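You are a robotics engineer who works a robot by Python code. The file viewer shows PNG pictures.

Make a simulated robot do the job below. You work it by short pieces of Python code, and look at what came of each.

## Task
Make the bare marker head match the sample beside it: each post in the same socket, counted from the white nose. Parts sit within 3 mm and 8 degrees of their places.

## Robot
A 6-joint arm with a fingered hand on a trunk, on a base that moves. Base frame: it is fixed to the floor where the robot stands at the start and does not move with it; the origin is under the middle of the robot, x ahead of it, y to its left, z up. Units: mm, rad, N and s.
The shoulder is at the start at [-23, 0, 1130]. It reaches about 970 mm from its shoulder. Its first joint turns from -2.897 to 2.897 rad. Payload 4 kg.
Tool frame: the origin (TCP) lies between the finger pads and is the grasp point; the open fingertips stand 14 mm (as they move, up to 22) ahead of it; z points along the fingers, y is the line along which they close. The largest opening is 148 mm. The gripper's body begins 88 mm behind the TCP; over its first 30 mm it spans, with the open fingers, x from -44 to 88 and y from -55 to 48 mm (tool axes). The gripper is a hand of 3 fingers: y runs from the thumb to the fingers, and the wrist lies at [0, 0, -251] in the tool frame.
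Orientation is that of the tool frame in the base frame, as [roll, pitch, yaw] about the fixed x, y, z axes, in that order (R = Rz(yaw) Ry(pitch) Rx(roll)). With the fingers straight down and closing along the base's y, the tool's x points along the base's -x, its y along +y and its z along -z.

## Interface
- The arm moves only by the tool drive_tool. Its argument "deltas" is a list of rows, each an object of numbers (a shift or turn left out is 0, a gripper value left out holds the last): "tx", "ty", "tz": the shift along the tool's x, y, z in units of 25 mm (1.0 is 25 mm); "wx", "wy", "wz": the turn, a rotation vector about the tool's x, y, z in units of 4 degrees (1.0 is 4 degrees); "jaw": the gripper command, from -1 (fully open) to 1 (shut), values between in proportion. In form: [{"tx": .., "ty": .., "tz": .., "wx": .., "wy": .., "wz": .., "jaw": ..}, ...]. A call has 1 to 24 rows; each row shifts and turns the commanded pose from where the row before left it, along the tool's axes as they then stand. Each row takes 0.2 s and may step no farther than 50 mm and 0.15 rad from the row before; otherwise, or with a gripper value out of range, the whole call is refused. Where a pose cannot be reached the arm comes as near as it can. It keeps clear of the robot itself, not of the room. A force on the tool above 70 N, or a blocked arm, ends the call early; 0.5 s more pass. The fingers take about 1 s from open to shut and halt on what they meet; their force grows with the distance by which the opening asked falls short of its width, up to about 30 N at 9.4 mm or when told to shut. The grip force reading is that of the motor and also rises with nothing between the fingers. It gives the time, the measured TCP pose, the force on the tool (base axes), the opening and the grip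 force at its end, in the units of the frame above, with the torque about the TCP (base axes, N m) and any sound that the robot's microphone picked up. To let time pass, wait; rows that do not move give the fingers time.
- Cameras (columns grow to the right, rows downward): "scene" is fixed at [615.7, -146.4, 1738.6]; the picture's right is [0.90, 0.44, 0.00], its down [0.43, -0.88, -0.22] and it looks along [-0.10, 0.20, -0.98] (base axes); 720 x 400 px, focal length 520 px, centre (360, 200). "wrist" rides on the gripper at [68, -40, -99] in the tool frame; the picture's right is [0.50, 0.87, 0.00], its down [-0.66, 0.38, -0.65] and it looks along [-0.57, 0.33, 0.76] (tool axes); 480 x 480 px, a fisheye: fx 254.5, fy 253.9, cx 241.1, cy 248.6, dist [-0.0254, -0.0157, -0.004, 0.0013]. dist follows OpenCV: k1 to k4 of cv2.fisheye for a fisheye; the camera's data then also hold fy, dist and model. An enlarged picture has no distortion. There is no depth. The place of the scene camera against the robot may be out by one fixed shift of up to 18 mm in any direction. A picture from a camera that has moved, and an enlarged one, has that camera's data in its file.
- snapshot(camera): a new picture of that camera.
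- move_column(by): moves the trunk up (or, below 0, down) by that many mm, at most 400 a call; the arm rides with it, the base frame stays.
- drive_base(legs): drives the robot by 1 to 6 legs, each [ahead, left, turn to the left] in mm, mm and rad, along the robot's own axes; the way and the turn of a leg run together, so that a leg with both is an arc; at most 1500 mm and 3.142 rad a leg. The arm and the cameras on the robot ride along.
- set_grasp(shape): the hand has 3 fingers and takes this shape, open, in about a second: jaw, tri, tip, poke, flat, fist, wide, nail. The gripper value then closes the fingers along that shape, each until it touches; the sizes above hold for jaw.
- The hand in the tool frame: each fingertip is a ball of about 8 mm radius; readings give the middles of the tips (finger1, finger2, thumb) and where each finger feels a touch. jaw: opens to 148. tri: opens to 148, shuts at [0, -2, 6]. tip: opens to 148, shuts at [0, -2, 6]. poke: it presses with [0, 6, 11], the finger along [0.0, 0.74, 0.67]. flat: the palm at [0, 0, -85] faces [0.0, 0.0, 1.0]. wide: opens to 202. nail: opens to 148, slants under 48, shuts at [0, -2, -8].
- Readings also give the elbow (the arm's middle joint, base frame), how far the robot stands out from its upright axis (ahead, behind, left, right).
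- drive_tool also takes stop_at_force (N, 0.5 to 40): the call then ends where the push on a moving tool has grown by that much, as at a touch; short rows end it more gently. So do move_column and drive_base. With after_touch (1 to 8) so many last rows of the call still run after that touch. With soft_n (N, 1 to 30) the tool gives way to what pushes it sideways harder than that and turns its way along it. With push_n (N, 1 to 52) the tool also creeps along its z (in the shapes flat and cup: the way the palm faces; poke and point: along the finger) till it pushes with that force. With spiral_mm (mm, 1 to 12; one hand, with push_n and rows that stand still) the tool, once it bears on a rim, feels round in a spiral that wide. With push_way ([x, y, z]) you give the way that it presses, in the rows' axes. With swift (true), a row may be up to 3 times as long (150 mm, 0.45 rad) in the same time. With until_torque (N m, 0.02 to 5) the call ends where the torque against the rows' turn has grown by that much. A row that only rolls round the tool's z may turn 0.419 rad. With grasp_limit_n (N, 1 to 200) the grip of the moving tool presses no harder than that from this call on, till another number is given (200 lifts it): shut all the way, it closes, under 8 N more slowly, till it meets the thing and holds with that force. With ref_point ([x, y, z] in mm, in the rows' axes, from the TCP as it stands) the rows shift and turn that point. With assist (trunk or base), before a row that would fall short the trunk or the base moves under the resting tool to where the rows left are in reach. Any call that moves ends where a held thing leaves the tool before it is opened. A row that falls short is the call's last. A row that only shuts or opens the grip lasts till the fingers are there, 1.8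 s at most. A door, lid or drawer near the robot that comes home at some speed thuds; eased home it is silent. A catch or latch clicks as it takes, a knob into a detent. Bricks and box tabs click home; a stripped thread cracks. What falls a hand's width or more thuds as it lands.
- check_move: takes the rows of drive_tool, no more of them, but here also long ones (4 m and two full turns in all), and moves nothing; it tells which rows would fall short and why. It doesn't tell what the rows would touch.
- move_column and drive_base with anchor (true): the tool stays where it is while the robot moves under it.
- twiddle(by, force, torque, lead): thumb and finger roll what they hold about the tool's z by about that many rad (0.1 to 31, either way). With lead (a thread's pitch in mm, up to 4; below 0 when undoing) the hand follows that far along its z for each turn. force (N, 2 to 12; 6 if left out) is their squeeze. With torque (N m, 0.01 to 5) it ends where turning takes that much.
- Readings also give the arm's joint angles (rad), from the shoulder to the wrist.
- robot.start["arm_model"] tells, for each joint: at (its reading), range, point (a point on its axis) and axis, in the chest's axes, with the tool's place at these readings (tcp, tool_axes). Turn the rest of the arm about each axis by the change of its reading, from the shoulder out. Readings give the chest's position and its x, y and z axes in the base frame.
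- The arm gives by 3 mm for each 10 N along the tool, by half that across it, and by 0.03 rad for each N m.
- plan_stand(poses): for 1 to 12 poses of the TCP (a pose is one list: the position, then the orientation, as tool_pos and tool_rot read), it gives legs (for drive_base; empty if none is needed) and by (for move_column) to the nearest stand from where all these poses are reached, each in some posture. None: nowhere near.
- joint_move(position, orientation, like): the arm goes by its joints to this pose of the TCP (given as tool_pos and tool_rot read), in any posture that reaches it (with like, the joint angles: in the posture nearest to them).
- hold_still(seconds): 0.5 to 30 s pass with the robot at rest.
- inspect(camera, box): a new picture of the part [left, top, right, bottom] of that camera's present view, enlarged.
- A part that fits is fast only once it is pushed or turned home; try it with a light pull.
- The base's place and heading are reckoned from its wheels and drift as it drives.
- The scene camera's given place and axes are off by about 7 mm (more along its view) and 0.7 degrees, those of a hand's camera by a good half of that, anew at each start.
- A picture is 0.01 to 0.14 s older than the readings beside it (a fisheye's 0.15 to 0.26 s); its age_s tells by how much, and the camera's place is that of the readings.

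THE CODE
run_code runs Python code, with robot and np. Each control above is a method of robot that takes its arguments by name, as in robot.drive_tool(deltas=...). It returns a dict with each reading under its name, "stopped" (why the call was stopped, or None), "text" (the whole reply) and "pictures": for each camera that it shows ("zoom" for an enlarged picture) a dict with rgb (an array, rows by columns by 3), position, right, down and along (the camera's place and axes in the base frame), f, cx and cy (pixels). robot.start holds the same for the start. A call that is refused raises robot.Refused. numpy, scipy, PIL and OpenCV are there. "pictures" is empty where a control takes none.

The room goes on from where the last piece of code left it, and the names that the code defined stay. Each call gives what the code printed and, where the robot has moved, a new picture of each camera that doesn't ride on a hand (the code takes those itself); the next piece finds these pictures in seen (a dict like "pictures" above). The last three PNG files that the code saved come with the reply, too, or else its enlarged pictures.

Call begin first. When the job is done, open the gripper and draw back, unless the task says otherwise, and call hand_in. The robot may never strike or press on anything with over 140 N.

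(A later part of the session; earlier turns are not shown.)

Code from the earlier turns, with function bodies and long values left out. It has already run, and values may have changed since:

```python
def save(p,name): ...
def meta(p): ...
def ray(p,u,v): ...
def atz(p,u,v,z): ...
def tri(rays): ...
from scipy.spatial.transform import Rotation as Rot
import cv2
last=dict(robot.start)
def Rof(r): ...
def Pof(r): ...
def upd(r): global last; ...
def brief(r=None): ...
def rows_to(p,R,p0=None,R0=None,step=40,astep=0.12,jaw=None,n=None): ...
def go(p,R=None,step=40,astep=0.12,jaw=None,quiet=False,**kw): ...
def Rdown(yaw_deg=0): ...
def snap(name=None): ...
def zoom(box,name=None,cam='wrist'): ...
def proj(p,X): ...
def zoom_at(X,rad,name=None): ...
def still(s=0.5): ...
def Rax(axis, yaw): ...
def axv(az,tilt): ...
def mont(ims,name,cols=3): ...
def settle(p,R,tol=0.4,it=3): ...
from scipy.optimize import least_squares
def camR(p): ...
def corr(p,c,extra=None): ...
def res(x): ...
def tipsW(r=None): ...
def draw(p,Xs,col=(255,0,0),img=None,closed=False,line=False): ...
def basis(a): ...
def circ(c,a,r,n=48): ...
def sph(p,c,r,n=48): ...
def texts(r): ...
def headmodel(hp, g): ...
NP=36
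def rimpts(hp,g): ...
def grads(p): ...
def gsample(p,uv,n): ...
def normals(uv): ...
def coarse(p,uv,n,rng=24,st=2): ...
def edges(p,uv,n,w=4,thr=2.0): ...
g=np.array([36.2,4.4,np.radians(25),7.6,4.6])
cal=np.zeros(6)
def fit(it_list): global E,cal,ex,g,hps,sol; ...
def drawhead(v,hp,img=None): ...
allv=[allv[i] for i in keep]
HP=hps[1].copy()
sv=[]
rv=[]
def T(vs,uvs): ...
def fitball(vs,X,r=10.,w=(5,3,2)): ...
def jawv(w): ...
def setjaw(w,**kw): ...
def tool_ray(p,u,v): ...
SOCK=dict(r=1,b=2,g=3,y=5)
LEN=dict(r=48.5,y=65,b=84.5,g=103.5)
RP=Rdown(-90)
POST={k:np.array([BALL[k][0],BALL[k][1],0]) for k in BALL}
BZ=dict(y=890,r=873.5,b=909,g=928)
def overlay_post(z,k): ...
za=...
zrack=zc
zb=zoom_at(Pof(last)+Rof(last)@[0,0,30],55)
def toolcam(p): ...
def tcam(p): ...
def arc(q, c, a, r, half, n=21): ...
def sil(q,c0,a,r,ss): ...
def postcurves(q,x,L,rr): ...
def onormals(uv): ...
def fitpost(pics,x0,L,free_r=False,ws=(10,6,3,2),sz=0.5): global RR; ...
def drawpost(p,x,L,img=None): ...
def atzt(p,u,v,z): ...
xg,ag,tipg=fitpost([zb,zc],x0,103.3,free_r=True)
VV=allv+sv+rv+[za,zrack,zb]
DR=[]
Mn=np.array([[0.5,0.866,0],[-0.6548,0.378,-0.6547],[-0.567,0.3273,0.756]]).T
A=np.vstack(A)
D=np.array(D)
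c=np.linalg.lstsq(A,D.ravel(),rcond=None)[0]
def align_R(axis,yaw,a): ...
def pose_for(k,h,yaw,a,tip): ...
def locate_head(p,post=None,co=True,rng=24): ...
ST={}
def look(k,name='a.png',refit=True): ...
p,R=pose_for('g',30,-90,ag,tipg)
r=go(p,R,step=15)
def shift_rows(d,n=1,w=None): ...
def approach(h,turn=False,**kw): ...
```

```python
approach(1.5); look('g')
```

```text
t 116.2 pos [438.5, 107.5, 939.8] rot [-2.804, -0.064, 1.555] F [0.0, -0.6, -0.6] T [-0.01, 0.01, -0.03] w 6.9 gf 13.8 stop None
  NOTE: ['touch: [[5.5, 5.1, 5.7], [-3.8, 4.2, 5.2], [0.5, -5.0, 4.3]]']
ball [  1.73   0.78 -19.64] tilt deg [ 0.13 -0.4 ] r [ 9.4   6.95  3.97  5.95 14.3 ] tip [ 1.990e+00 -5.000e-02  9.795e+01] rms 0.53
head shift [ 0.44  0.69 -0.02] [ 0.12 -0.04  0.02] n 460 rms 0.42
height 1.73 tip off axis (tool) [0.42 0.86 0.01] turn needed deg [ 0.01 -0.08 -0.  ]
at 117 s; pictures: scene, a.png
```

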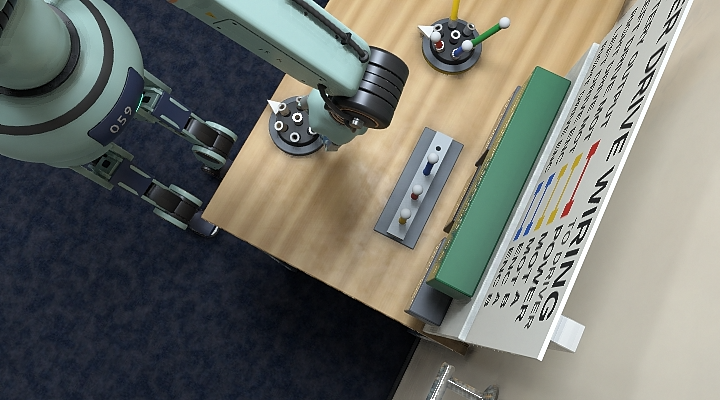

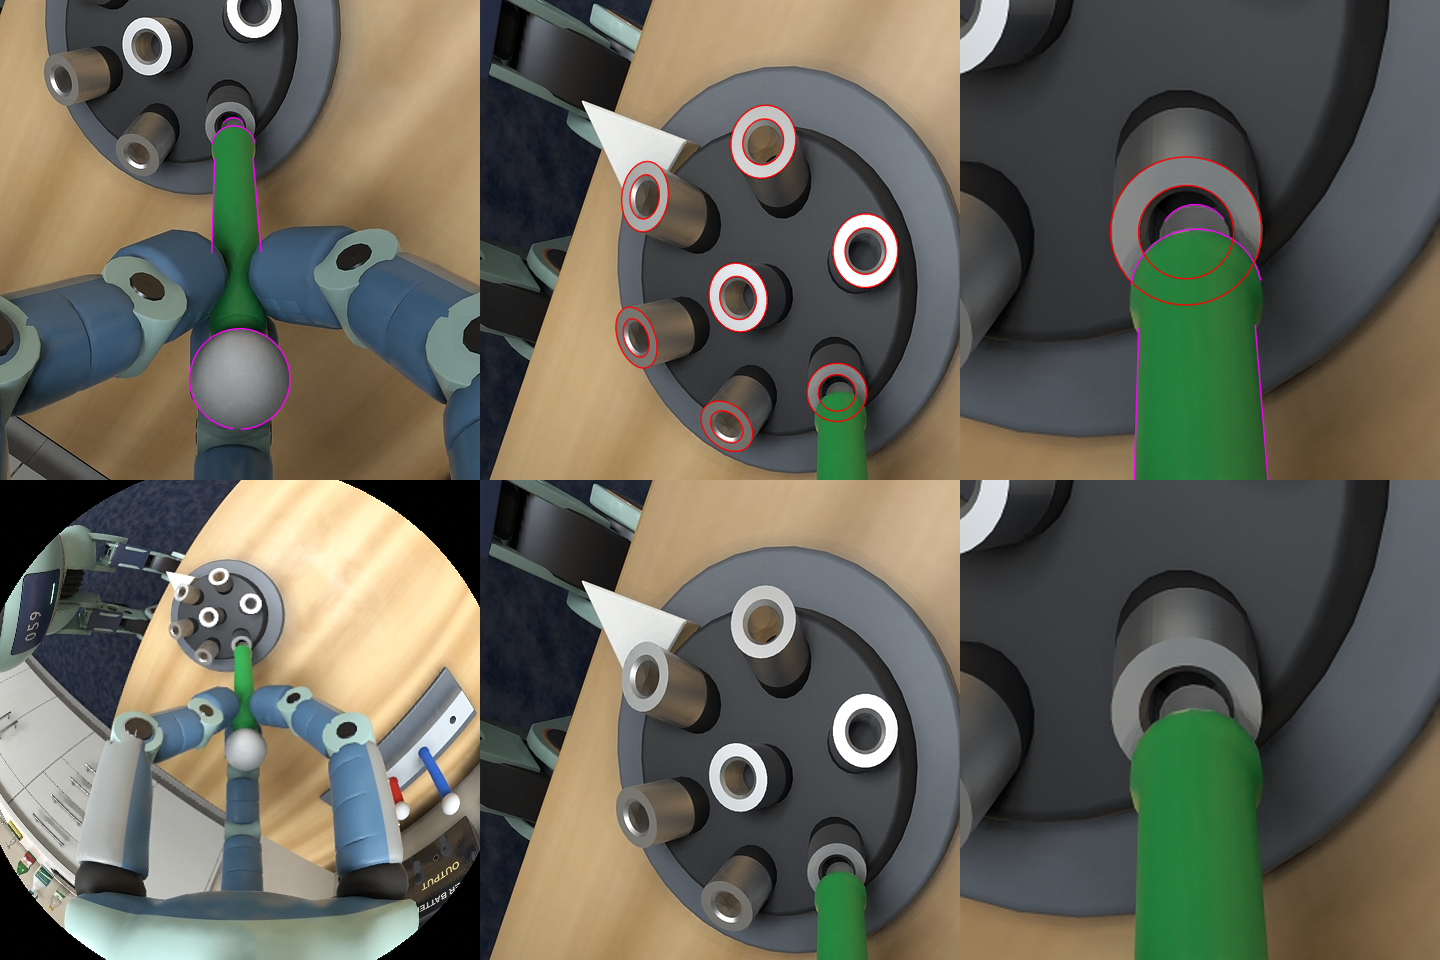

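```python
rows=shift_rows(-0.6*ST['lat'])+[{}]+shift_rows(-ST['At']*(ST['h']+5),6)+[{}]
r=upd(robot.drive_tool(deltas=rows,stop_at_force=4)); brief(); texts(r); look('g'); brief()
```

```text
t 119.0 pos [435.3, 106.7, 934.0] rot [-2.804, -0.064, 1.555] F [-0.3, -1.0, -0.1] T [0.02, -0.01, 0.02] w 7.1 gf 14.2 stop None
  NOTE: ['touch: [[5.9, 5.3, 4.7], [-4.1, 3.8, 5.8], [-0.2, -4.0, 5.1]]']
ball [  1.33   0.55 -19.74] tilt deg [ 0.72 -0.11] r [ 9.4   6.95  3.97  5.95 14.3 ] tip [ 2.81  0.32 97.85] rms 0.75
head shift [ 0.3   0.37 -0.43] [ 0.08 -0.04  0.03] n 441 rms 0.46
height -4.27 tip off axis (tool) [0.45 0.06 0.  ] turn needed deg [ 0.31 -0.72 -0.01]
t 119.5 pos [435.3, 106.8, 934.1] rot [-2.804, -0.064, 1.555] F [-0.5, -0.1, -0.5] T [0.03, -0.01, 0.0] w 7.1 gf 13.3 stop None
at 119 s; pictures: scene, a.png
```

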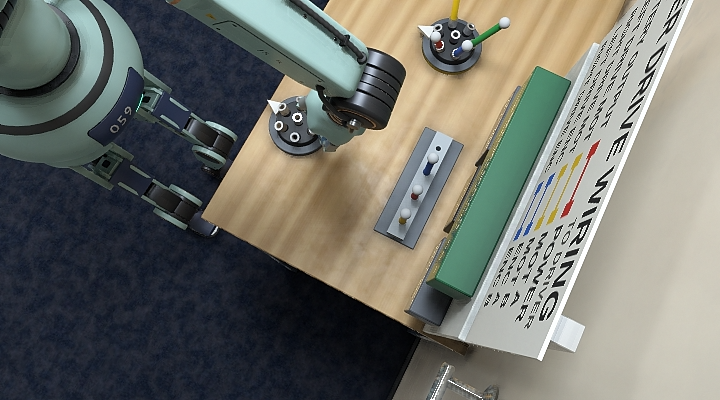

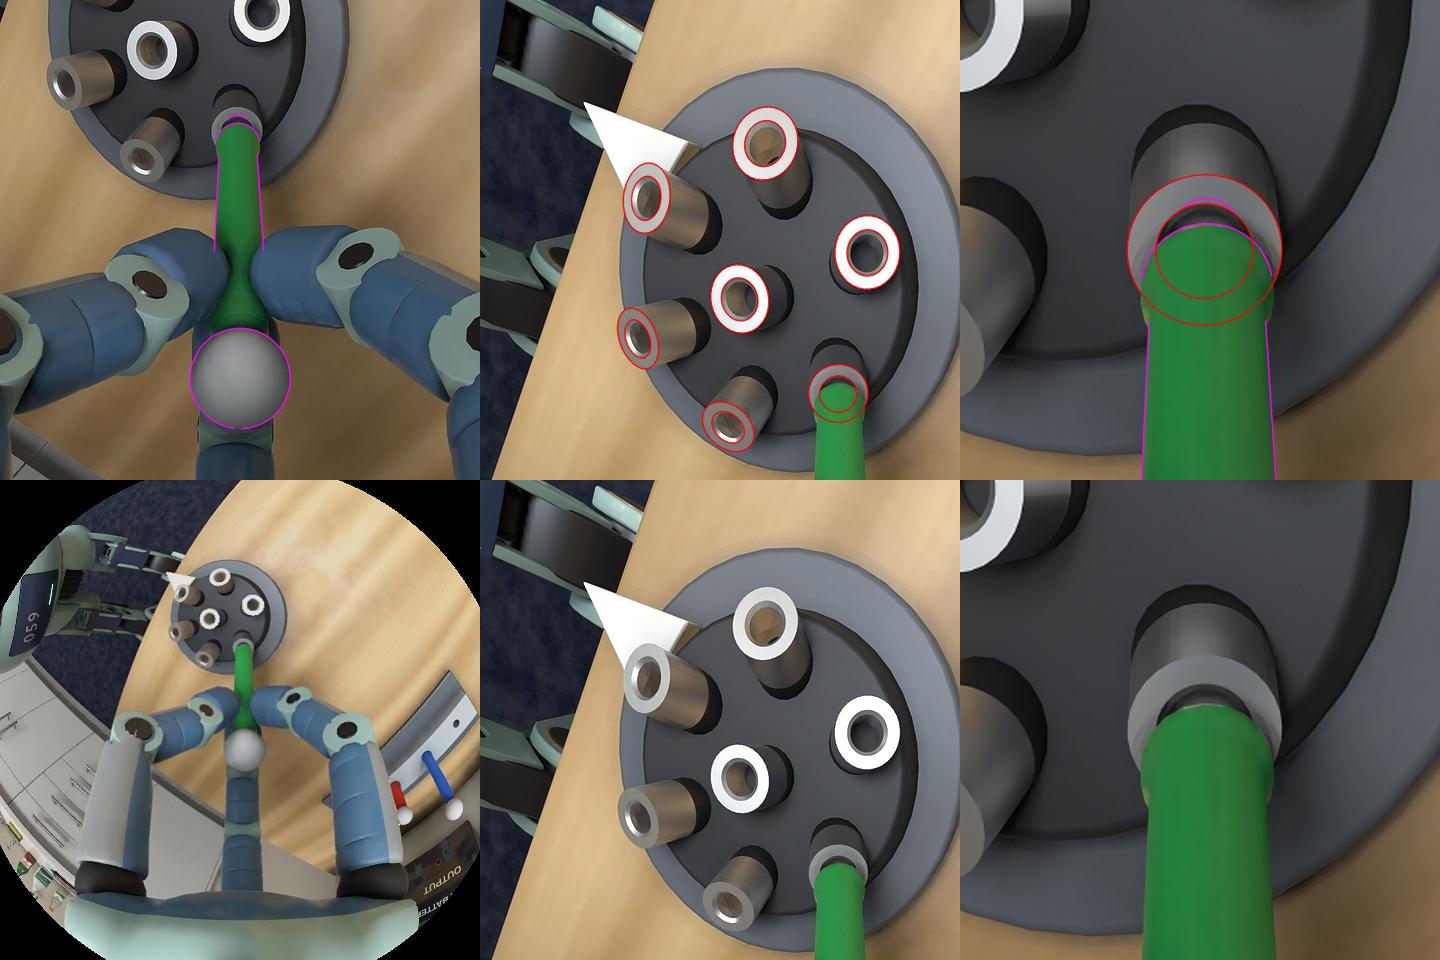

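```python
rows=shift_rows(-ST['At']*13,13)+[{}]
r=upd(robot.drive_tool(deltas=rows,stop_at_force=8)); print(r['text']); look('g'); brief(); print(Rof(last).T@np.array(last['mean force']))
```

```text
clock: 122.8
tool_pos: [430.6, 108.7, 925.0]
tool_rot: [-2.806, -0.063, 1.556]
wrist_force: [2.8, -0.3, 6.3]
wrist_torque: [0.01, -0.01, 0.01]
grip_width: 7.3
grip_force: 19.9
shape: jaw
fingertips: [[10.0, 7.9, 4.3], [-8.2, 6.0, 5.1], [0.1, -8.8, 5.6]]
touch: [[6.2, 4.5, 5.3], [-4.5, 3.8, 5.1], [-1.0, -4.2, 4.1]]
joint angles: [-0.173, 0.604, 0.0, 1.649, 0.112, 1.086, 0.112]
elbow: [248.5, 40.8, 1384.7]
joints allow a turn about the tool's z of: [2.793, -2.967]
trunk travel left (down, up): [-279.0, 37.0]
robot x, y, heading: [-1.3, 0.2, -0.001]
stands out: [566.0, 274.0, 348.0, 260.0]
chest position: [-52.2, -0.3, 1134.1]
chest axes: [[0.9919, 0.0, -0.1271], [0.0, 1.0, 0.0001], [0.1271, -0.0001, 0.9919]]
ball [  1.4    1.14 -20.19] tilt deg [ 1.   -0.69] r [ 9.4   6.95  3.97  5.95 14.3 ] tip [ 3.46 -0.27 97.39] rms 0.67
head shift [-0.38  0.84  0.41] [ 0.01 -0.01  0.08] n 423 rms 0.44
height -14.49 tip off axis (tool) [ 1.71 -0.8  -0.01] turn needed deg [-0.13 -1.01 -0.01]
t 123.3 pos [430.6, 108.7, 925.1] rot [-2.806, -0.063, 1.556] F [2.8, 0.5, 6.8] T [-0.01, -0.03, -0.01] w 7.1 gf 20.0 stop None
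[-0.02260234  0.3372156  -7.77027508]
at 123 s; pictures: scene, a.png
```

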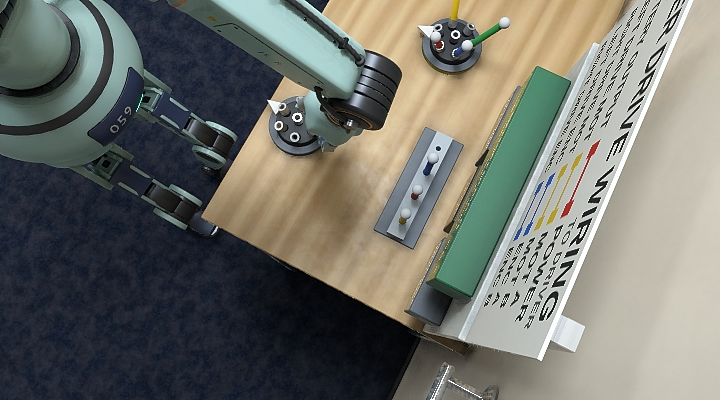

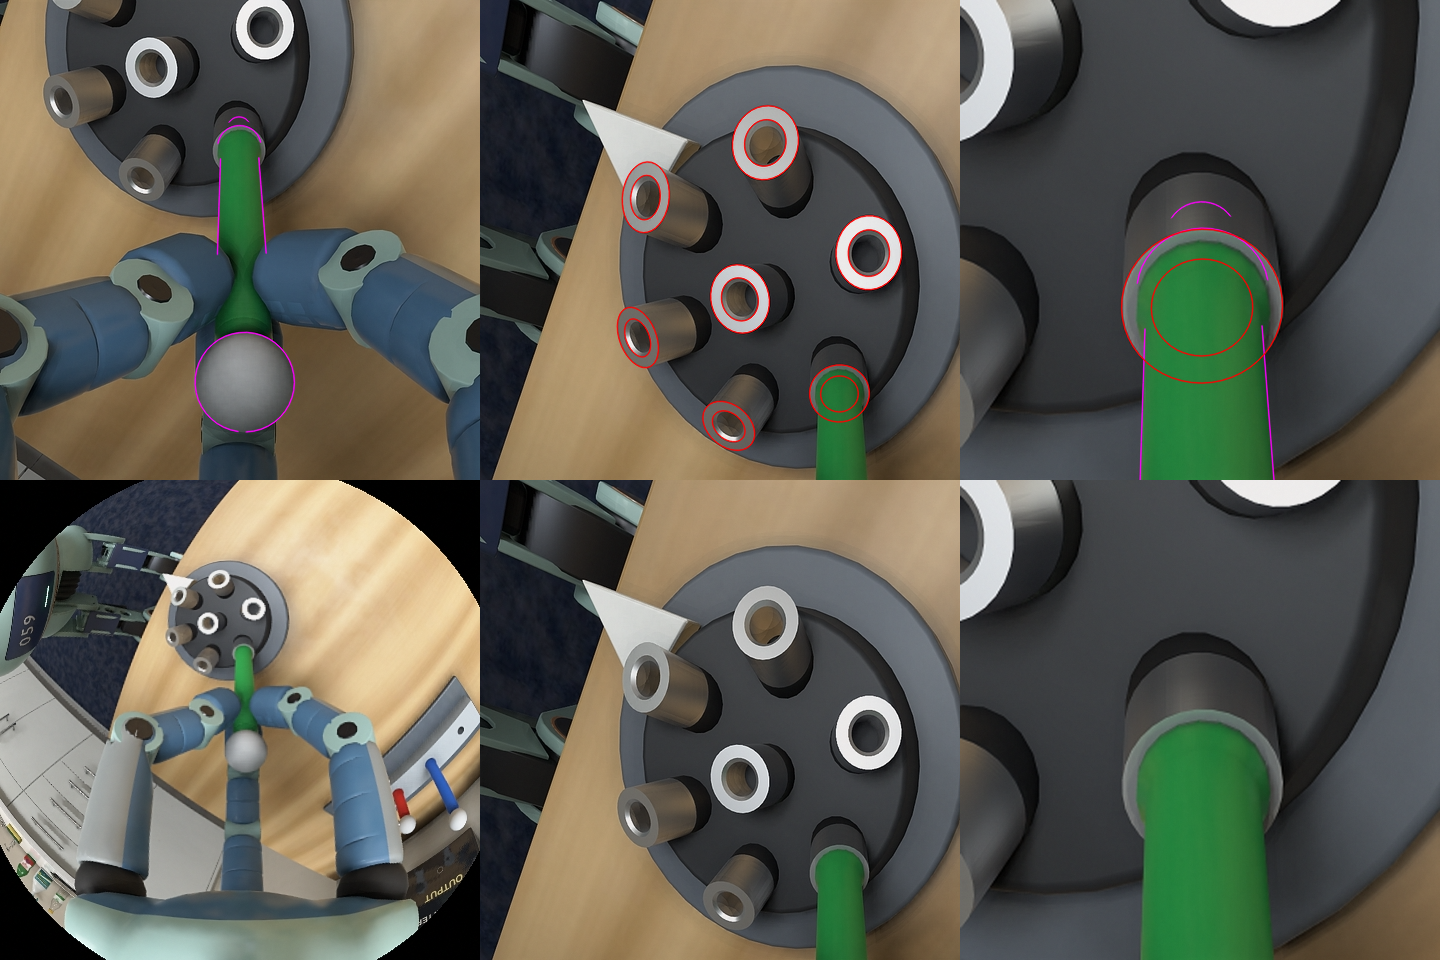

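```python
def Ft(r=None):
    r=r or last
    return (Rof(r).T@np.array(r.get('mean force',r['wrist_force']))).round(1)
At=ST['At']
r=upd(robot.drive_tool(deltas=shift_rows(-At*3,4)+[{},{},{}],stop_at_force=12)); brief(); texts(r); print(Ft())
za=zoom_at(headmodel(HP,g)[0][3],18)
r=upd(robot.drive_tool(deltas=shift_rows(At*5.5,5)+[{},{},{}])); brief(); texts(r); print(Ft())
zb=zoom_at(headmodel(HP,g)[0][3],18)
r=upd(robot.drive_tool(deltas=shift_rows(At*2,4)+[{},{},{}],stop_at_force=4)); brief(); texts(r); print(Ft())
zc=zoom_at(headmodel(HP,g)[0][3],18)
mont([za,zb,zc],'a.png')
```

```text
t 125.2 pos [433.3, 107.5, 924.7] rot [-2.808, -0.064, 1.556] F [3.4, -1.0, 10.8] T [0.0, -0.02, 0.0] w 7.7 gf 20.3 stop None
  NOTE: ['touch: [[5.7, 4.7, 5.5], [-3.2, 4.3, 5.7], [0.2, -4.6, 5.5]]']
[  0.2  -0.5 -11.9]
t 127.3 pos [432.7, 108.2, 925.0] rot [-2.805, -0.064, 1.554] F [1.8, -1.0, 1.8] T [-0.01, -0.04, -0.02] w 6.9 gf 13.7 stop None
  NOTE: ['touch: [[6.3, 5.5, 5.8], [-4.2, 4.7, 5.7], [0.7, -4.7, 5.3]]']
[-0.2 -0.1 -1.2]
t 129.2 pos [431.3, 108.6, 926.1] rot [-2.805, -0.064, 1.554] F [0.4, -0.1, -0.2] T [-0.02, -0.01, 0.0] w 6.9 gf 14.0 stop None
  NOTE: ['touch: [[6.1, 5.0, 4.9], [-3.9, 4.3, 6.5], [0.4, -5.7, 4.9]]']
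[-0.  -0.   0.3]
at 129 s; pictures: scene, a.png
```

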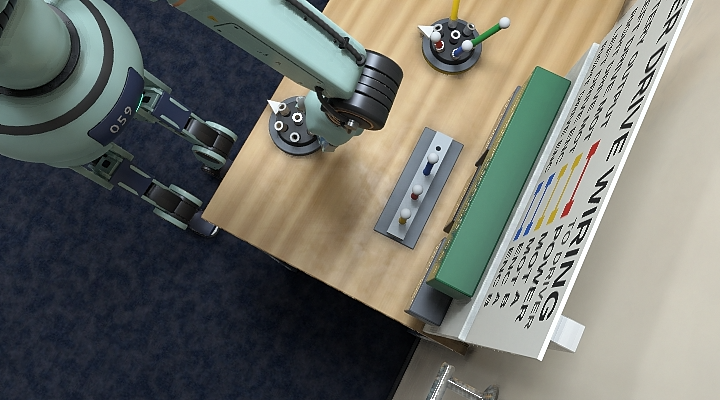

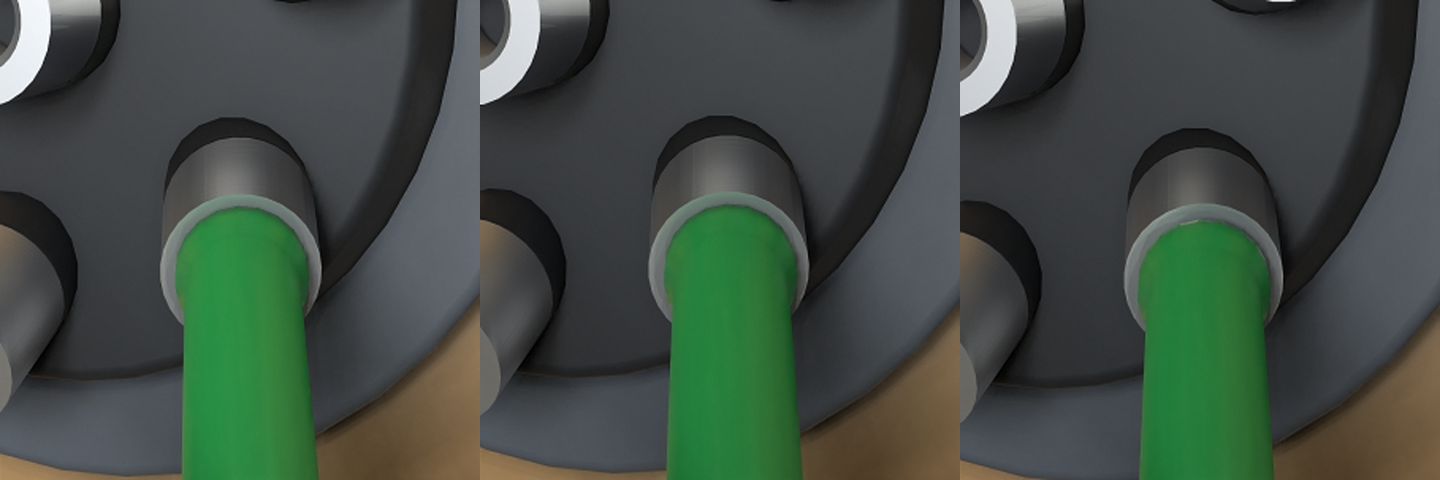

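```python
r=upd(robot.drive_tool(deltas=shift_rows(-At*2.6,4)+[{},{},{}],stop_at_force=4)); brief(); print(Ft())
def release(At,back=60):
    r=upd(robot.drive_tool(deltas=[{'jaw':jawv(16)},{},{'jaw':jawv(34)},{},{}])); brief(); texts(r)
    r=upd(robot.drive_tool(deltas=shift_rows(At*back,int(back/8))+[{}],stop_at_force=4)); brief(); texts(r)
    return r
release(At); still()
Cs,As=headmodel(HP,g)
def overlay_done(z,ks):
    q=corr(z,cal); img=None
    for k in ks: img=draw(q,sph(q,Cs[SOCK[k]]+As[SOCK[k]]*LEN[k],9.4),img=img,line=True,closed=True)
    return img
za=zoom_at(Cs[3]+As[3]*40,70); zb=zoom_at(Cs[3],18); mont([overlay_done(za,'g'),zb,za['full']],'a.png')
```

```text
t 130.8 pos [432.2, 109.4, 925.8] rot [-2.805, -0.064, 1.554] F [0.7, -0.5, 0.2] T [0.02, -0.01, 0.01] w 7.5 gf 18.4 stop stopped in row 6: the force on the tool changed by as much as was asked; the commanded pose now lies on the row's line, as far along as the tool got
[ 0.1 -0.3 -3.6]
t 133.0 pos [432.3, 109.4, 925.8] rot [-2.805, -0.064, 1.554] F [-0.6, -0.3, 0.3] T [-0.01, -0.03, 0.0] w 34.9 gf 0.1 stop None
t 135.8 pos [451.9, 103.5, 981.8] rot [-2.805, -0.064, 1.554] F [0.8, -0.5, -1.1] T [0.01, 0.03, 0.03] w 34.9 gf 0.1 stop None
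at 136 s; pictures: scene, a.png
```

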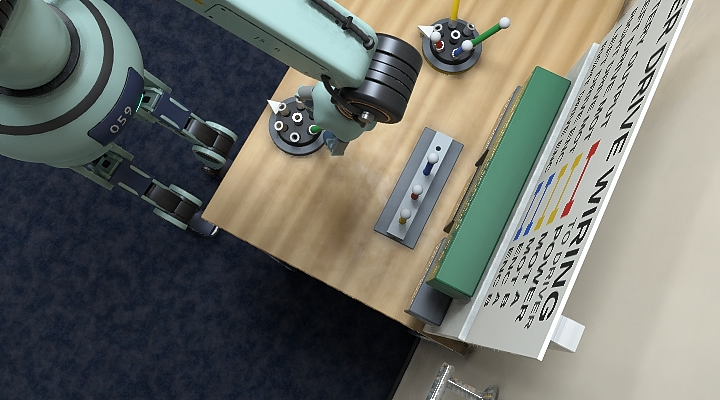

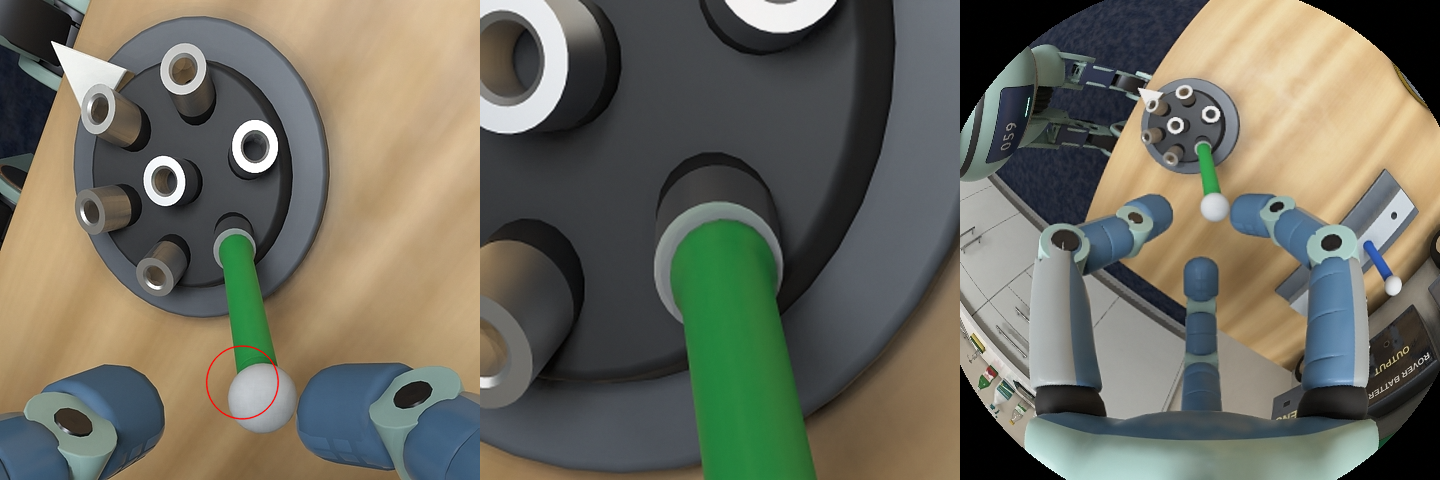

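```python
def handpts(w):
    # spheres (tool frame): x,y,z,r
    k=(w-11)/23.
    chain=[(w/2+8,6,9),(29.4+11.8*k,-7,11),(44.7+8.4*k,-40,12),(38,-88,13)]
    out=[]
    for ang in (30,150,270):
        e=np.array([np.cos(np.radians(ang)),np.sin(np.radians(ang)),0])
        for (r0,z0,a0),(r1,z1,a1) in zip(chain[:-1],chain[1:]):
            for t in np.linspace(0,1,8): out.append(np.r_[e*(r0+(r1-r0)*t)+[0,0,z0+(z1-z0)*t],a0+(a1-a0)*t])
    out.append([0,0,-133,50]); out.append([75,-43,-108,24])
    return np.array(out)
def postpts(k,lean=3):
    Cs,As=headmodel(HP,g); i=SOCK[k]; a=axv(np.degrees(HP[3])+60*i,20+lean)
    return np.array([np.r_[Cs[i]+a*s_,6.5] for s_ in np.arange(0,LEN[k]-8,4)]+[np.r_[Cs[i]+a*LEN[k],9.5]])
def rackpts(k): return np.array([np.r_[POST[k][:2],z_,6.5] for z_ in np.arange(826,BZ[k]-8,4)]+[np.r_[POST[k][:2],BZ[k],9.5]])
def clear(p,R,w,obs):
    Hh=handpts(w); W=p+Hh[:,:3]@R.T
    return (np.linalg.norm(W[:,None]-obs[None,:,:3],axis=2)-Hh[:,3:4]-obs[None,:,3]).min()
for k,done in (('b','g'),('y','gb'),('r','gby')):
    obs=np.vstack([postpts(j) for j in done])
    print(k,[(yaw,round(min(clear(Cs[SOCK[k]]+As[SOCK[k]]*(LEN[k]-19+h),Rax(As[SOCK[k]],yaw),35,obs) for h in range(0,70,5)))) for yaw in range(-150,31,15)])
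for k,rest in (('b','ry'),('y','r')):
    print('rack',k,min(clear(POST[k]+[0,0,BZ[k]-19+h],RP,35,np.vstack([rackpts(j) for j in rest])) for h in range(0,60,5)))
def ball_in_tool(k):
    still(); z=zoom_at(POST[k]+[0,0,BZ[k]-15],45); q=tcam(z)
    Bt=Rof(last).T@(POST[k]+[0,0,BZ[k]]-Pof(last)); x=Bt.copy()
    for j,w in enumerate((6,3,2)):
        uv=proj(q,sph(q,x,9.4)); n=normals(uv)
        if j==0: uv=uv+coarse(z,uv,n,14)
        e,ok=edges(z,uv,n,w)
        s=least_squares(lambda y:np.r_[((proj(q,sph(q,y,9.4))-e)*n).sum(-1)[ok],(y[2]-Bt[2])/0.3],x,loss='soft_l1'); x=s.x
    print('ball in tool: by readings',Bt.round(1),'by picture',x.round(1))
    return x,draw(q,sph(q,x,9.4),line=True,closed=True),z
def to_rack(k):
    go([540,POST[k][1],1000],RP,astep=0.1,quiet=True)
    r=go(POST[k]+[0,0,BZ[k]+32],RP,step=15,stop_at_force=6); texts(r)
    return ball_in_tool(k)
go(Pof(last)+[10,0,20],quiet=True)
Bt,img,z=to_rack('b'); mont([img,z['full']],'a.png',2)
```

```text
b [(-150, 28), (-135, 18), (-120, 7), (-105, 3), (-90, 8), (-75, 18), (-60, 28), (-45, 35), (-30, 28), (-15, 18), (0, 7), (15, 3), (30, 8)]
y [(-150, 53), (-135, 59), (-120, 58), (-105, 52), (-90, 45), (-75, 41), (-60, 41), (-45, 46), (-30, 53), (-15, 59), (0, 58), (15, 52), (30, 45)]
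r [(-150, -2), (-135, 8), (-120, 17), (-105, 23), (-90, 18), (-75, 9), (-60, -1), (-45, -8), (-30, -2), (-15, 8), (0, 17), (15, 23), (30, 18)]
rack b 12.700201711895257
rack y 4.356128383932539
t 142.5 pos [617.7, 138.6, 940.5] rot [-3.141, 0.002, 1.571] F [-1.0, 0.2, -0.6] T [-0.02, 0.0, 0.03] w 35.1 gf 0.1 stop None
  err [-1.4  0.1 -0.5] [ 0.03 -0.11 -0.01]
ball in tool: by readings [-0.   1.3 31.1] by picture [ 1.8  0.7 31.9]
at 143 s; pictures: scene, a.png
```

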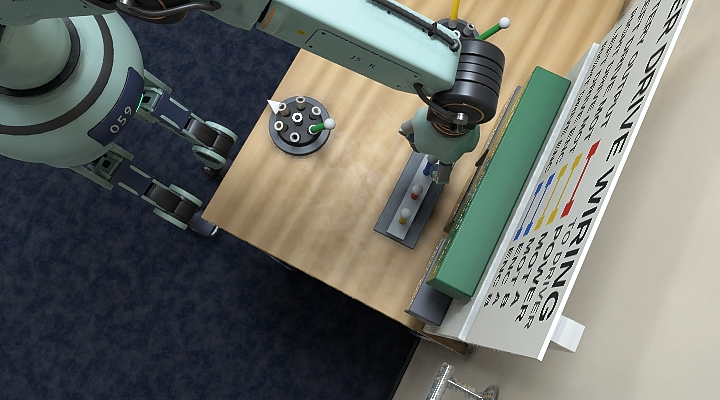

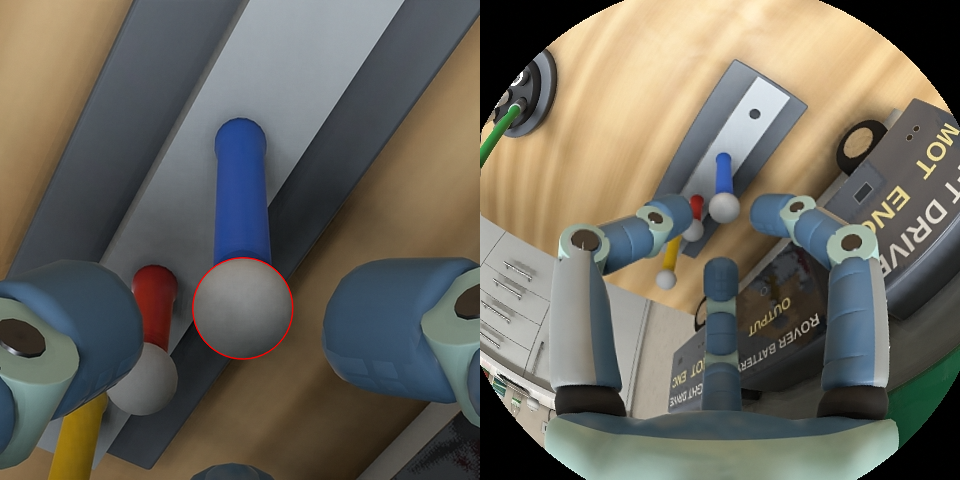

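```python
def pick(k,Bt,zb=-19):
    d=Bt-np.array([0.8,0.3,zb])
    rows=shift_rows([d[0],d[1],0])+shift_rows([0,0,d[2]],7)+[{}]
    r=upd(robot.drive_tool(deltas=rows,stop_at_force=4)); brief(); texts(r)
    if r['stopped']: return None
    B,img,z=ball_in_tool(k)
    r=upd(robot.drive_tool(deltas=[{'jaw':1.0},{},{},{}],grasp_limit_n=6)); brief(); texts(r)
    r=upd(robot.drive_tool(deltas=[{'jaw':1.0},{},{}],grasp_limit_n=12)); brief(); texts(r)
    if len(r.get('touch') or [])<3 or any(t is None for t in r['touch']): print('not three touches'); return None
    r=upd(robot.drive_tool(deltas=shift_rows([0,0,-30],6)+[{},{}],stop_at_force=8)); brief(); texts(r)
    if r['stopped']: return None
    r=upd(robot.drive_tool(deltas=[{'jaw':1.0},{},{}],grasp_limit_n=20)); brief(); texts(r); still()
    L={'g':103.3,'b':84.3,'y':65.0,'r':48.5}[k]
    W=lambda X:Pof(last)+Rof(last)@X
    pb=zoom_at(W([0,0,B[2]+L*0.35]),max(38,L*0.5)); pc=zoom_at(W([0,0,B[2]+L+4]),18)
    x0=np.r_[B,0,0]
    x,a,tip=fitpost([pb],x0,L,ws=(10,6,3),sz=0.3); x,a,tip=fitpost([pb,pc],x[:5],L,ws=(5,3,2),sz=0.3)
    ST.update(x=x,a=a,tip=tip,L=L)
    mont([img,drawpost(pb,x,L),drawpost(pc,x,L)],'a.png'); return True
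pick('b',Bt)
```

```text
t 145.6 pos [618.6, 139.1, 889.4] rot [-3.141, 0.002, 1.571] F [0.5, -0.8, 0.0] T [-0.04, 0.01, 0.01] w 35.1 gf 0.0 stop None
ball in tool: by readings [ -0.6   0.6 -19.3] by picture [  0.4   0.3 -18.5]
t 148.3 pos [618.5, 139.1, 889.6] rot [-3.141, 0.002, 1.571] F [0.1, 0.9, -0.3] T [0.03, 0.03, 0.02] w 8.2 gf 6.1 stop None
  NOTE: ['touch: [[4.9, 2.6, 6.5], [-5.3, 3.1, 6.0], [0.1, -6.1, 6.3]]']
t 149.0 pos [618.6, 139.1, 889.7] rot [-3.141, 0.002, 1.571] F [0.2, -0.7, -0.1] T [0.03, 0.0, -0.02] w 7.6 gf 12.0 stop None
  NOTE: ['touch: [[6.0, 2.9, 5.5], [-5.0, 2.6, 5.8], [1.2, -5.9, 4.4]]']
t 150.9 pos [619.4, 138.9, 919.3] rot [-3.141, 0.002, 1.571] F [-0.1, 0.6, -0.3] T [-0.06, -0.02, -0.01] w 8.0 gf 11.7 stop None
  NOTE: ['touch: [[6.2, 3.1, 5.7], [-5.0, 2.9, 5.7], [0.7, -5.8, 4.6]]']
t 151.6 pos [619.4, 138.9, 919.2] rot [-3.141, 0.002, 1.571] F [0.0, -0.5, 0.4] T [0.01, 0.01, 0.0] w 8.1 gf 20.0 stop None
  NOTE: ['touch: [[6.0, 2.4, 4.6], [-3.3, 2.9, 5.3], [1.3, -6.1, 5.5]]']
ball [  1.02  -0.44 -19.22] tilt deg [-0.56  0.23] r [ 9.4   6.95  3.97  5.95 14.3 ] tip [ 5.000e-02 -4.000e-02  7.937e+01] rms 0.55
ball [  1.05  -0.44 -19.26] tilt deg [-0.56  0.25] r [ 9.4   6.95  3.97  5.95 14.3 ] tip [ 9.000e-02 -1.000e-02  7.933e+01] rms 0.56
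at 152 s; pictures: scene, a.png
```

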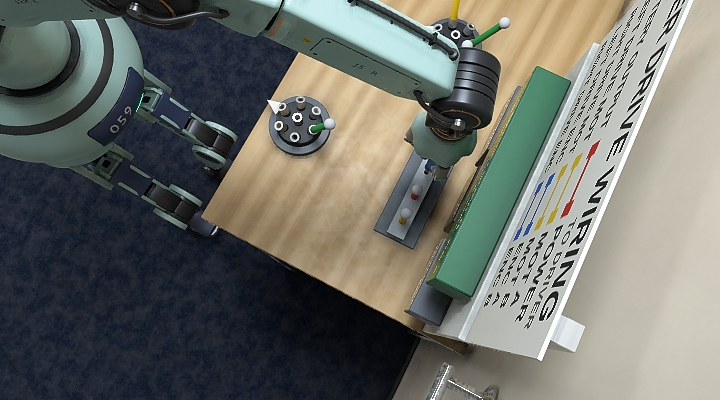

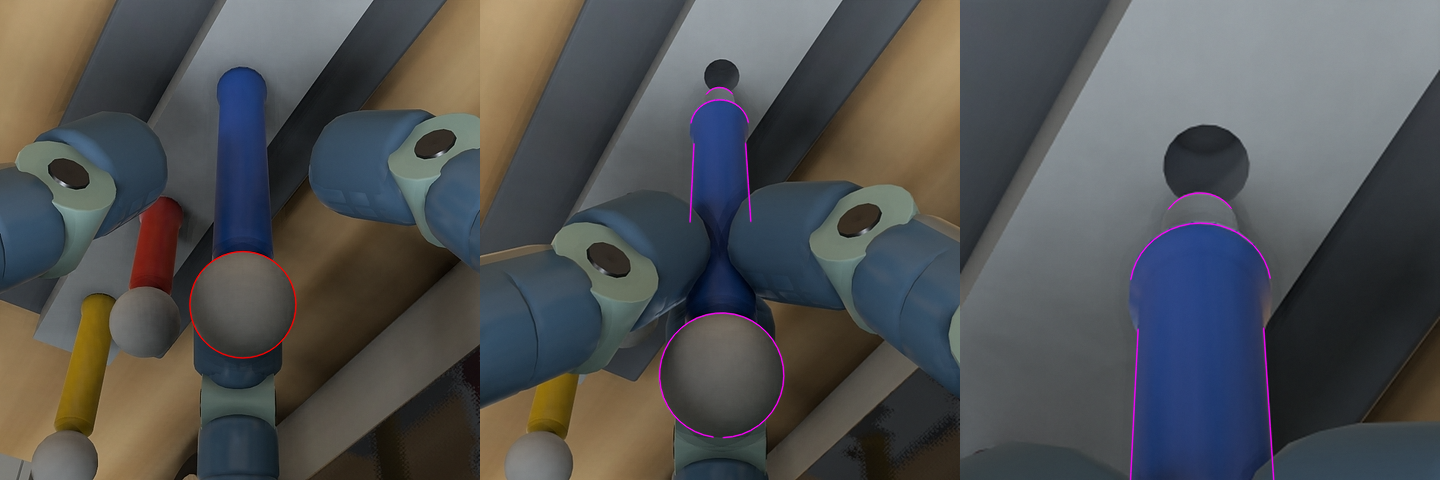

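```python
def pathclear(wps,obs,held=True,w=12):
    p0,R0=Pof(last),Rof(last); out=[]
    for p,R in wps:
        rv=Rot.from_matrix(R0.T@R).as_rotvec(); m=1e9
        for t in np.linspace(0,1,25):
            pp=p0+(np.array(p)-p0)*t; RR_=R0@Rot.from_rotvec(rv*t).as_matrix(); m=min(m,clear(pp,RR_,w,obs))
            if held:
                W=pp+(ST['x'][:3]+np.outer(np.linspace(0,ST['L']+14,20),ST['a']))@RR_.T
                m=min(m,(np.linalg.norm(W[:,None]-obs[None,:,:3],axis=2)-7-obs[None,:,3]).min())
        out.append(round(m)); p0,R0=np.array(p,float),R
    return out
def run_path(wps,obs,held=True,w=12,minc=10):
    cl=pathclear(wps,obs,held,w); print('clearances',cl)
    rows=[];p0,R0=Pof(last),Rof(last)
    for p,R in wps: rows+=rows_to(p,R,p0,R0,step=200,astep=0.5); p0,R0=np.array(p,float),R
    c=robot.check_move(deltas=rows)['text']; print(c.split('\n')[0])
    if min(cl)<minc or not c.startswith('every'): return False
    for j,(p,R) in enumerate(wps):
        r=go(p,R,step=15 if j==len(wps)-1 else 30,astep=0.08,quiet=True)
        if r['stopped']: brief(); return False
    brief(); return True
obs=np.vstack([postpts('g'),rackpts('r'),rackpts('y')])
p1,R1=pose_for('b',100,-45,ST['a'],ST['tip']); p2,R2=pose_for('b',25,-45,ST['a'],ST['tip']); print(p1,p2)
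if run_path([([612,139,995],RP),([540,50,1030],RP),(p1,R1),(p2,R2)],obs): look('b')
```

```text
[ 401.63801134   28.70160646 1014.63377778] [393.16297378  53.05258168 944.20506386]
clearances [34, 46, 36, 31]
every row is in reach
t 158.6 pos [394.3, 52.4, 945.0] rot [2.995, -0.331, 2.377] F [-0.4, 0.1, -0.6] T [-0.03, -0.01, -0.01] w 8.0 gf 19.5 stop None
ball [  1.06   0.1  -19.43] tilt deg [-0.6 -0.4] r [ 9.4   6.95  3.97  5.95 14.3 ] tip [ 3.000e-02 -5.900e-01  7.916e+01] rms 0.54
head shift [ 0.46  0.47 -0.06] [0.02 0.06 0.16] n 449 rms 0.43
height 26.73 tip off axis (tool) [-0.36 -1.26  0.01] turn needed deg [-0.91 -0.21 -0.01]
at 159 s; pictures: scene, a.png
```

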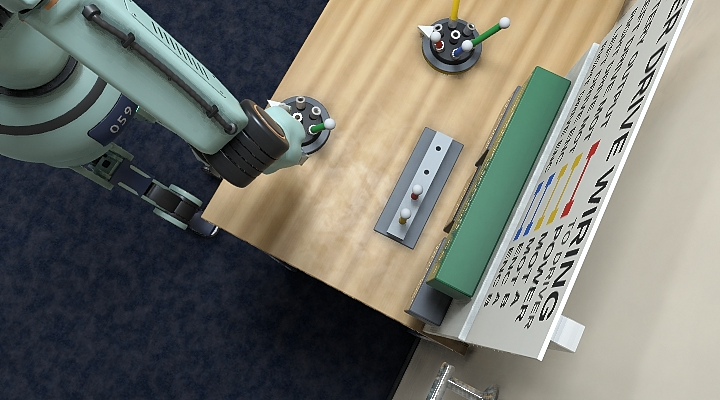

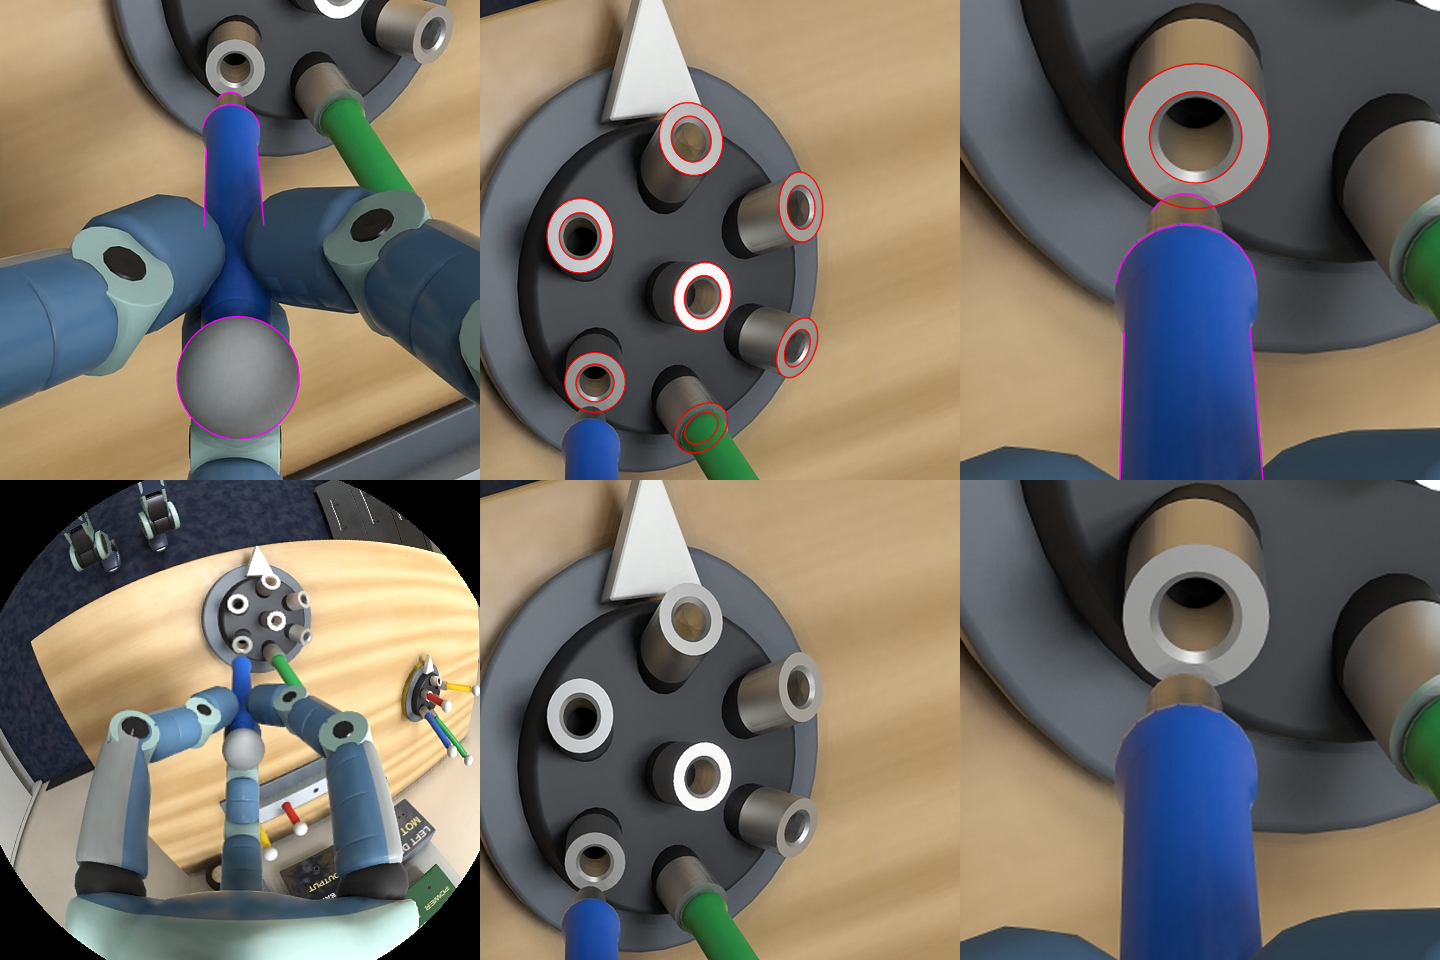

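```python
approach(5,turn=True); look('b'); approach(2); look('b')
```

```text
t 160.5 pos [389.2, 60.5, 926.4] rot [2.976, -0.325, 2.382] F [0.8, -0.1, -0.3] T [-0.02, -0.01, -0.02] w 7.9 gf 20.2 stop None
  NOTE: ['touch: [[5.4, 3.5, 5.2], [-4.2, 4.0, 5.2], [1.2, -6.4, 4.7]]']
ball [  1.17  -0.08 -19.48] tilt deg [-0.62 -0.01] r [ 9.4   6.95  3.97  5.95 14.3 ] tip [ 0.11 -0.09 79.11] rms 0.57
head shift [ 0.05 -0.17  0.49] [ 0.03 -0.03  0.07] n 426 rms 0.47
height 5.38 tip off axis (tool) [2.12 0.29 0.02] turn needed deg [0.39 0.03 0.  ]
t 161.6 pos [390.1, 61.0, 922.0] rot [2.976, -0.327, 2.382] F [0.3, -0.3, -0.7] T [0.01, -0.01, 0.01] w 7.9 gf 19.8 stop None
  NOTE: ['touch: [[6.7, 3.1, 5.1], [-3.7, 3.9, 5.0], [1.4, -6.1, 4.7]]']
ball [  1.25  -0.19 -19.48] tilt deg [-0.68 -0.  ] r [ 9.4   6.95  3.97  5.95 14.3 ] tip [ 0.08 -0.19 79.11] rms 0.59
head shift [-0.24  1.29  0.22] [ 0.03 -0.02  0.08] n 431 rms 0.47
height 1.67 tip off axis (tool) [-0.44 -0.27 -0.01] turn needed deg [0.41 0.11 0.  ]
at 162 s; pictures: scene, a.png
```

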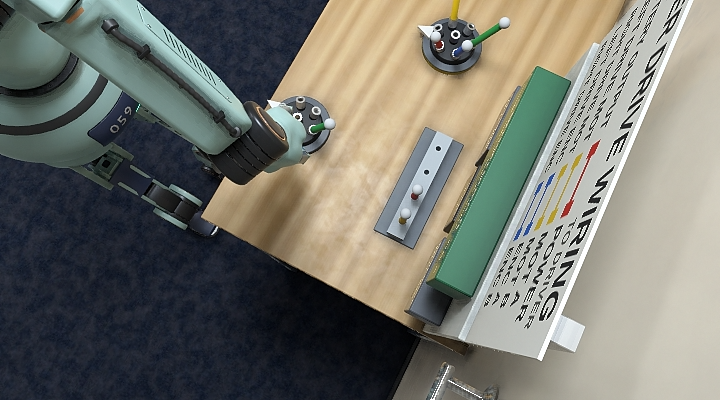

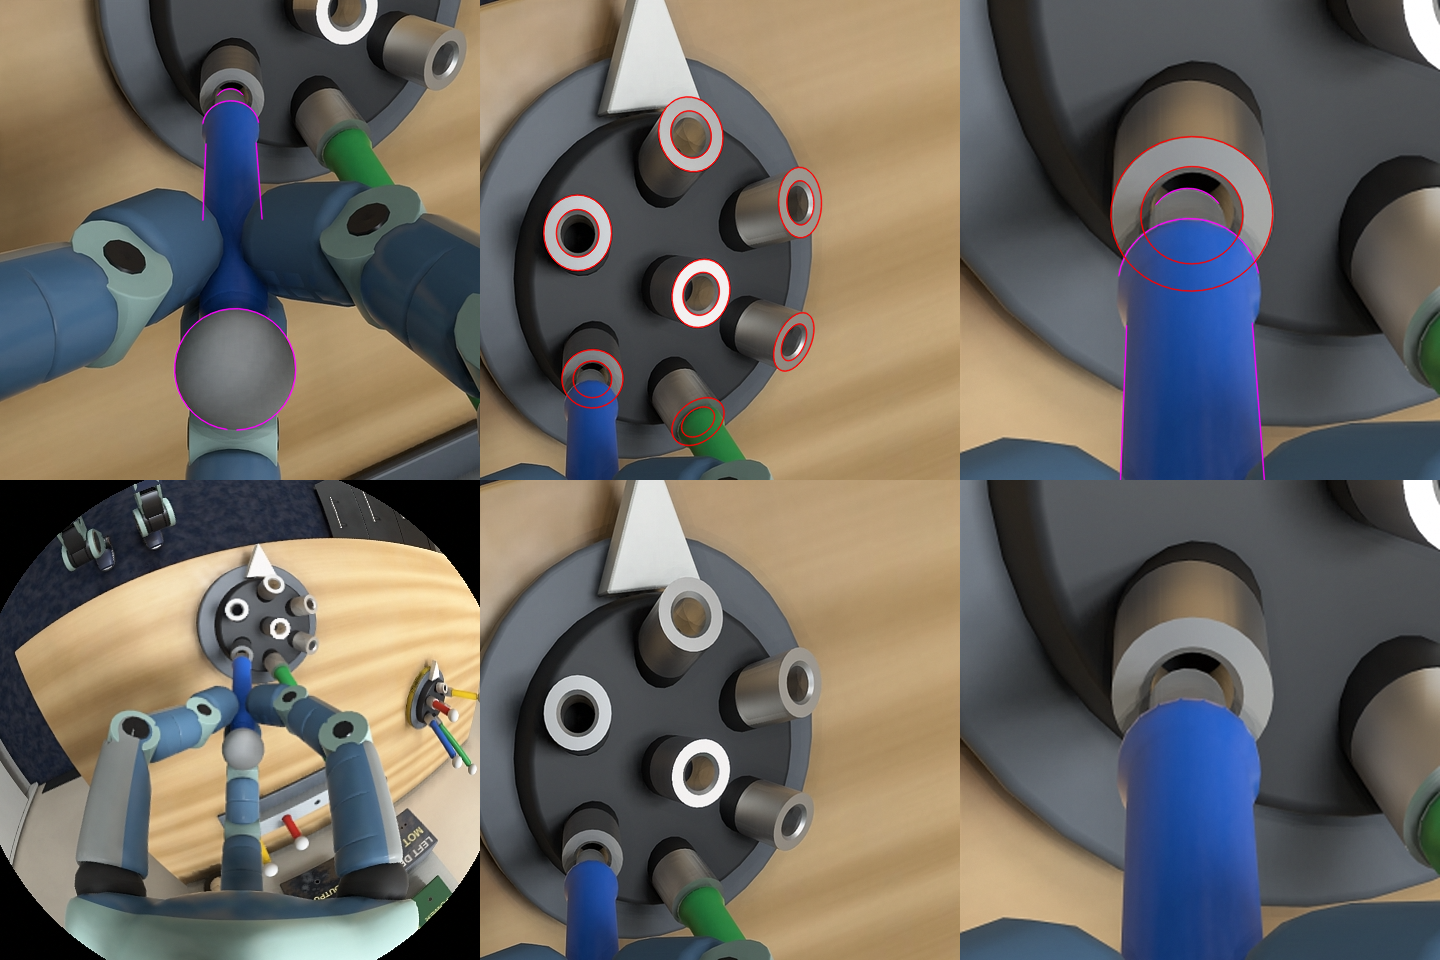

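```python
def insert(k):
    At=ST['At'].copy(); ST['A0']=At
    rows=shift_rows(-0.5*ST['lat'])+[{}]+shift_rows(-At*(ST['h']+6),7)+[{}]
    r=upd(robot.drive_tool(deltas=rows,stop_at_force=4)); brief(); texts(r); still(); print(Ft())
    if r['stopped'] or abs(Ft()[2])>2: look(k); return False
    r=upd(robot.drive_tool(deltas=shift_rows(-At*11,11)+[{}],stop_at_force=8)); brief(); texts(r)
    look(k,refit=False); print(Ft()); return True
insert('b')
```

```text
t 164.6 pos [390.9, 63.5, 914.2] rot [2.976, -0.325, 2.382] F [0.8, -0.2, -0.5] T [-0.01, 0.01, 0.01] w 8.0 gf 20.5 stop None
  NOTE: ['touch: [[6.5, 2.2, 5.5], [-3.3, 4.2, 4.8], [1.8, -6.1, 5.2]]']
[-0.1 -0.2  0.1]
t 168.1 pos [388.0, 66.1, 906.7] rot [2.976, -0.325, 2.382] F [0.6, -1.7, 1.4] T [0.0, 0.0, 0.01] w 7.3 gf 20.1 stop stopped in row 12: the force on the tool changed by as much as was asked; the commanded pose now lies on the row's line, as far along as the tool got
  NOTE: ['touch: [[5.7, 3.2, 4.7], [-4.2, 4.4, 4.8], [0.4, -5.9, 5.2]]', "stopped in row 12: the force on the tool changed by as much as was asked; the commanded pose now lies on the row's line, as far along as the tool got"]
head shift [-1.    0.66 -0.45] [ 0.12 -0.04  0.08] n 416 rms 0.51
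height -14.01 tip off axis (tool) [-0.42  0.62 -0.  ] turn needed deg [0.33 0.16 0.  ]
[ 0.1 -0.3 -1.6]
at 169 s; pictures: scene, a.png
```

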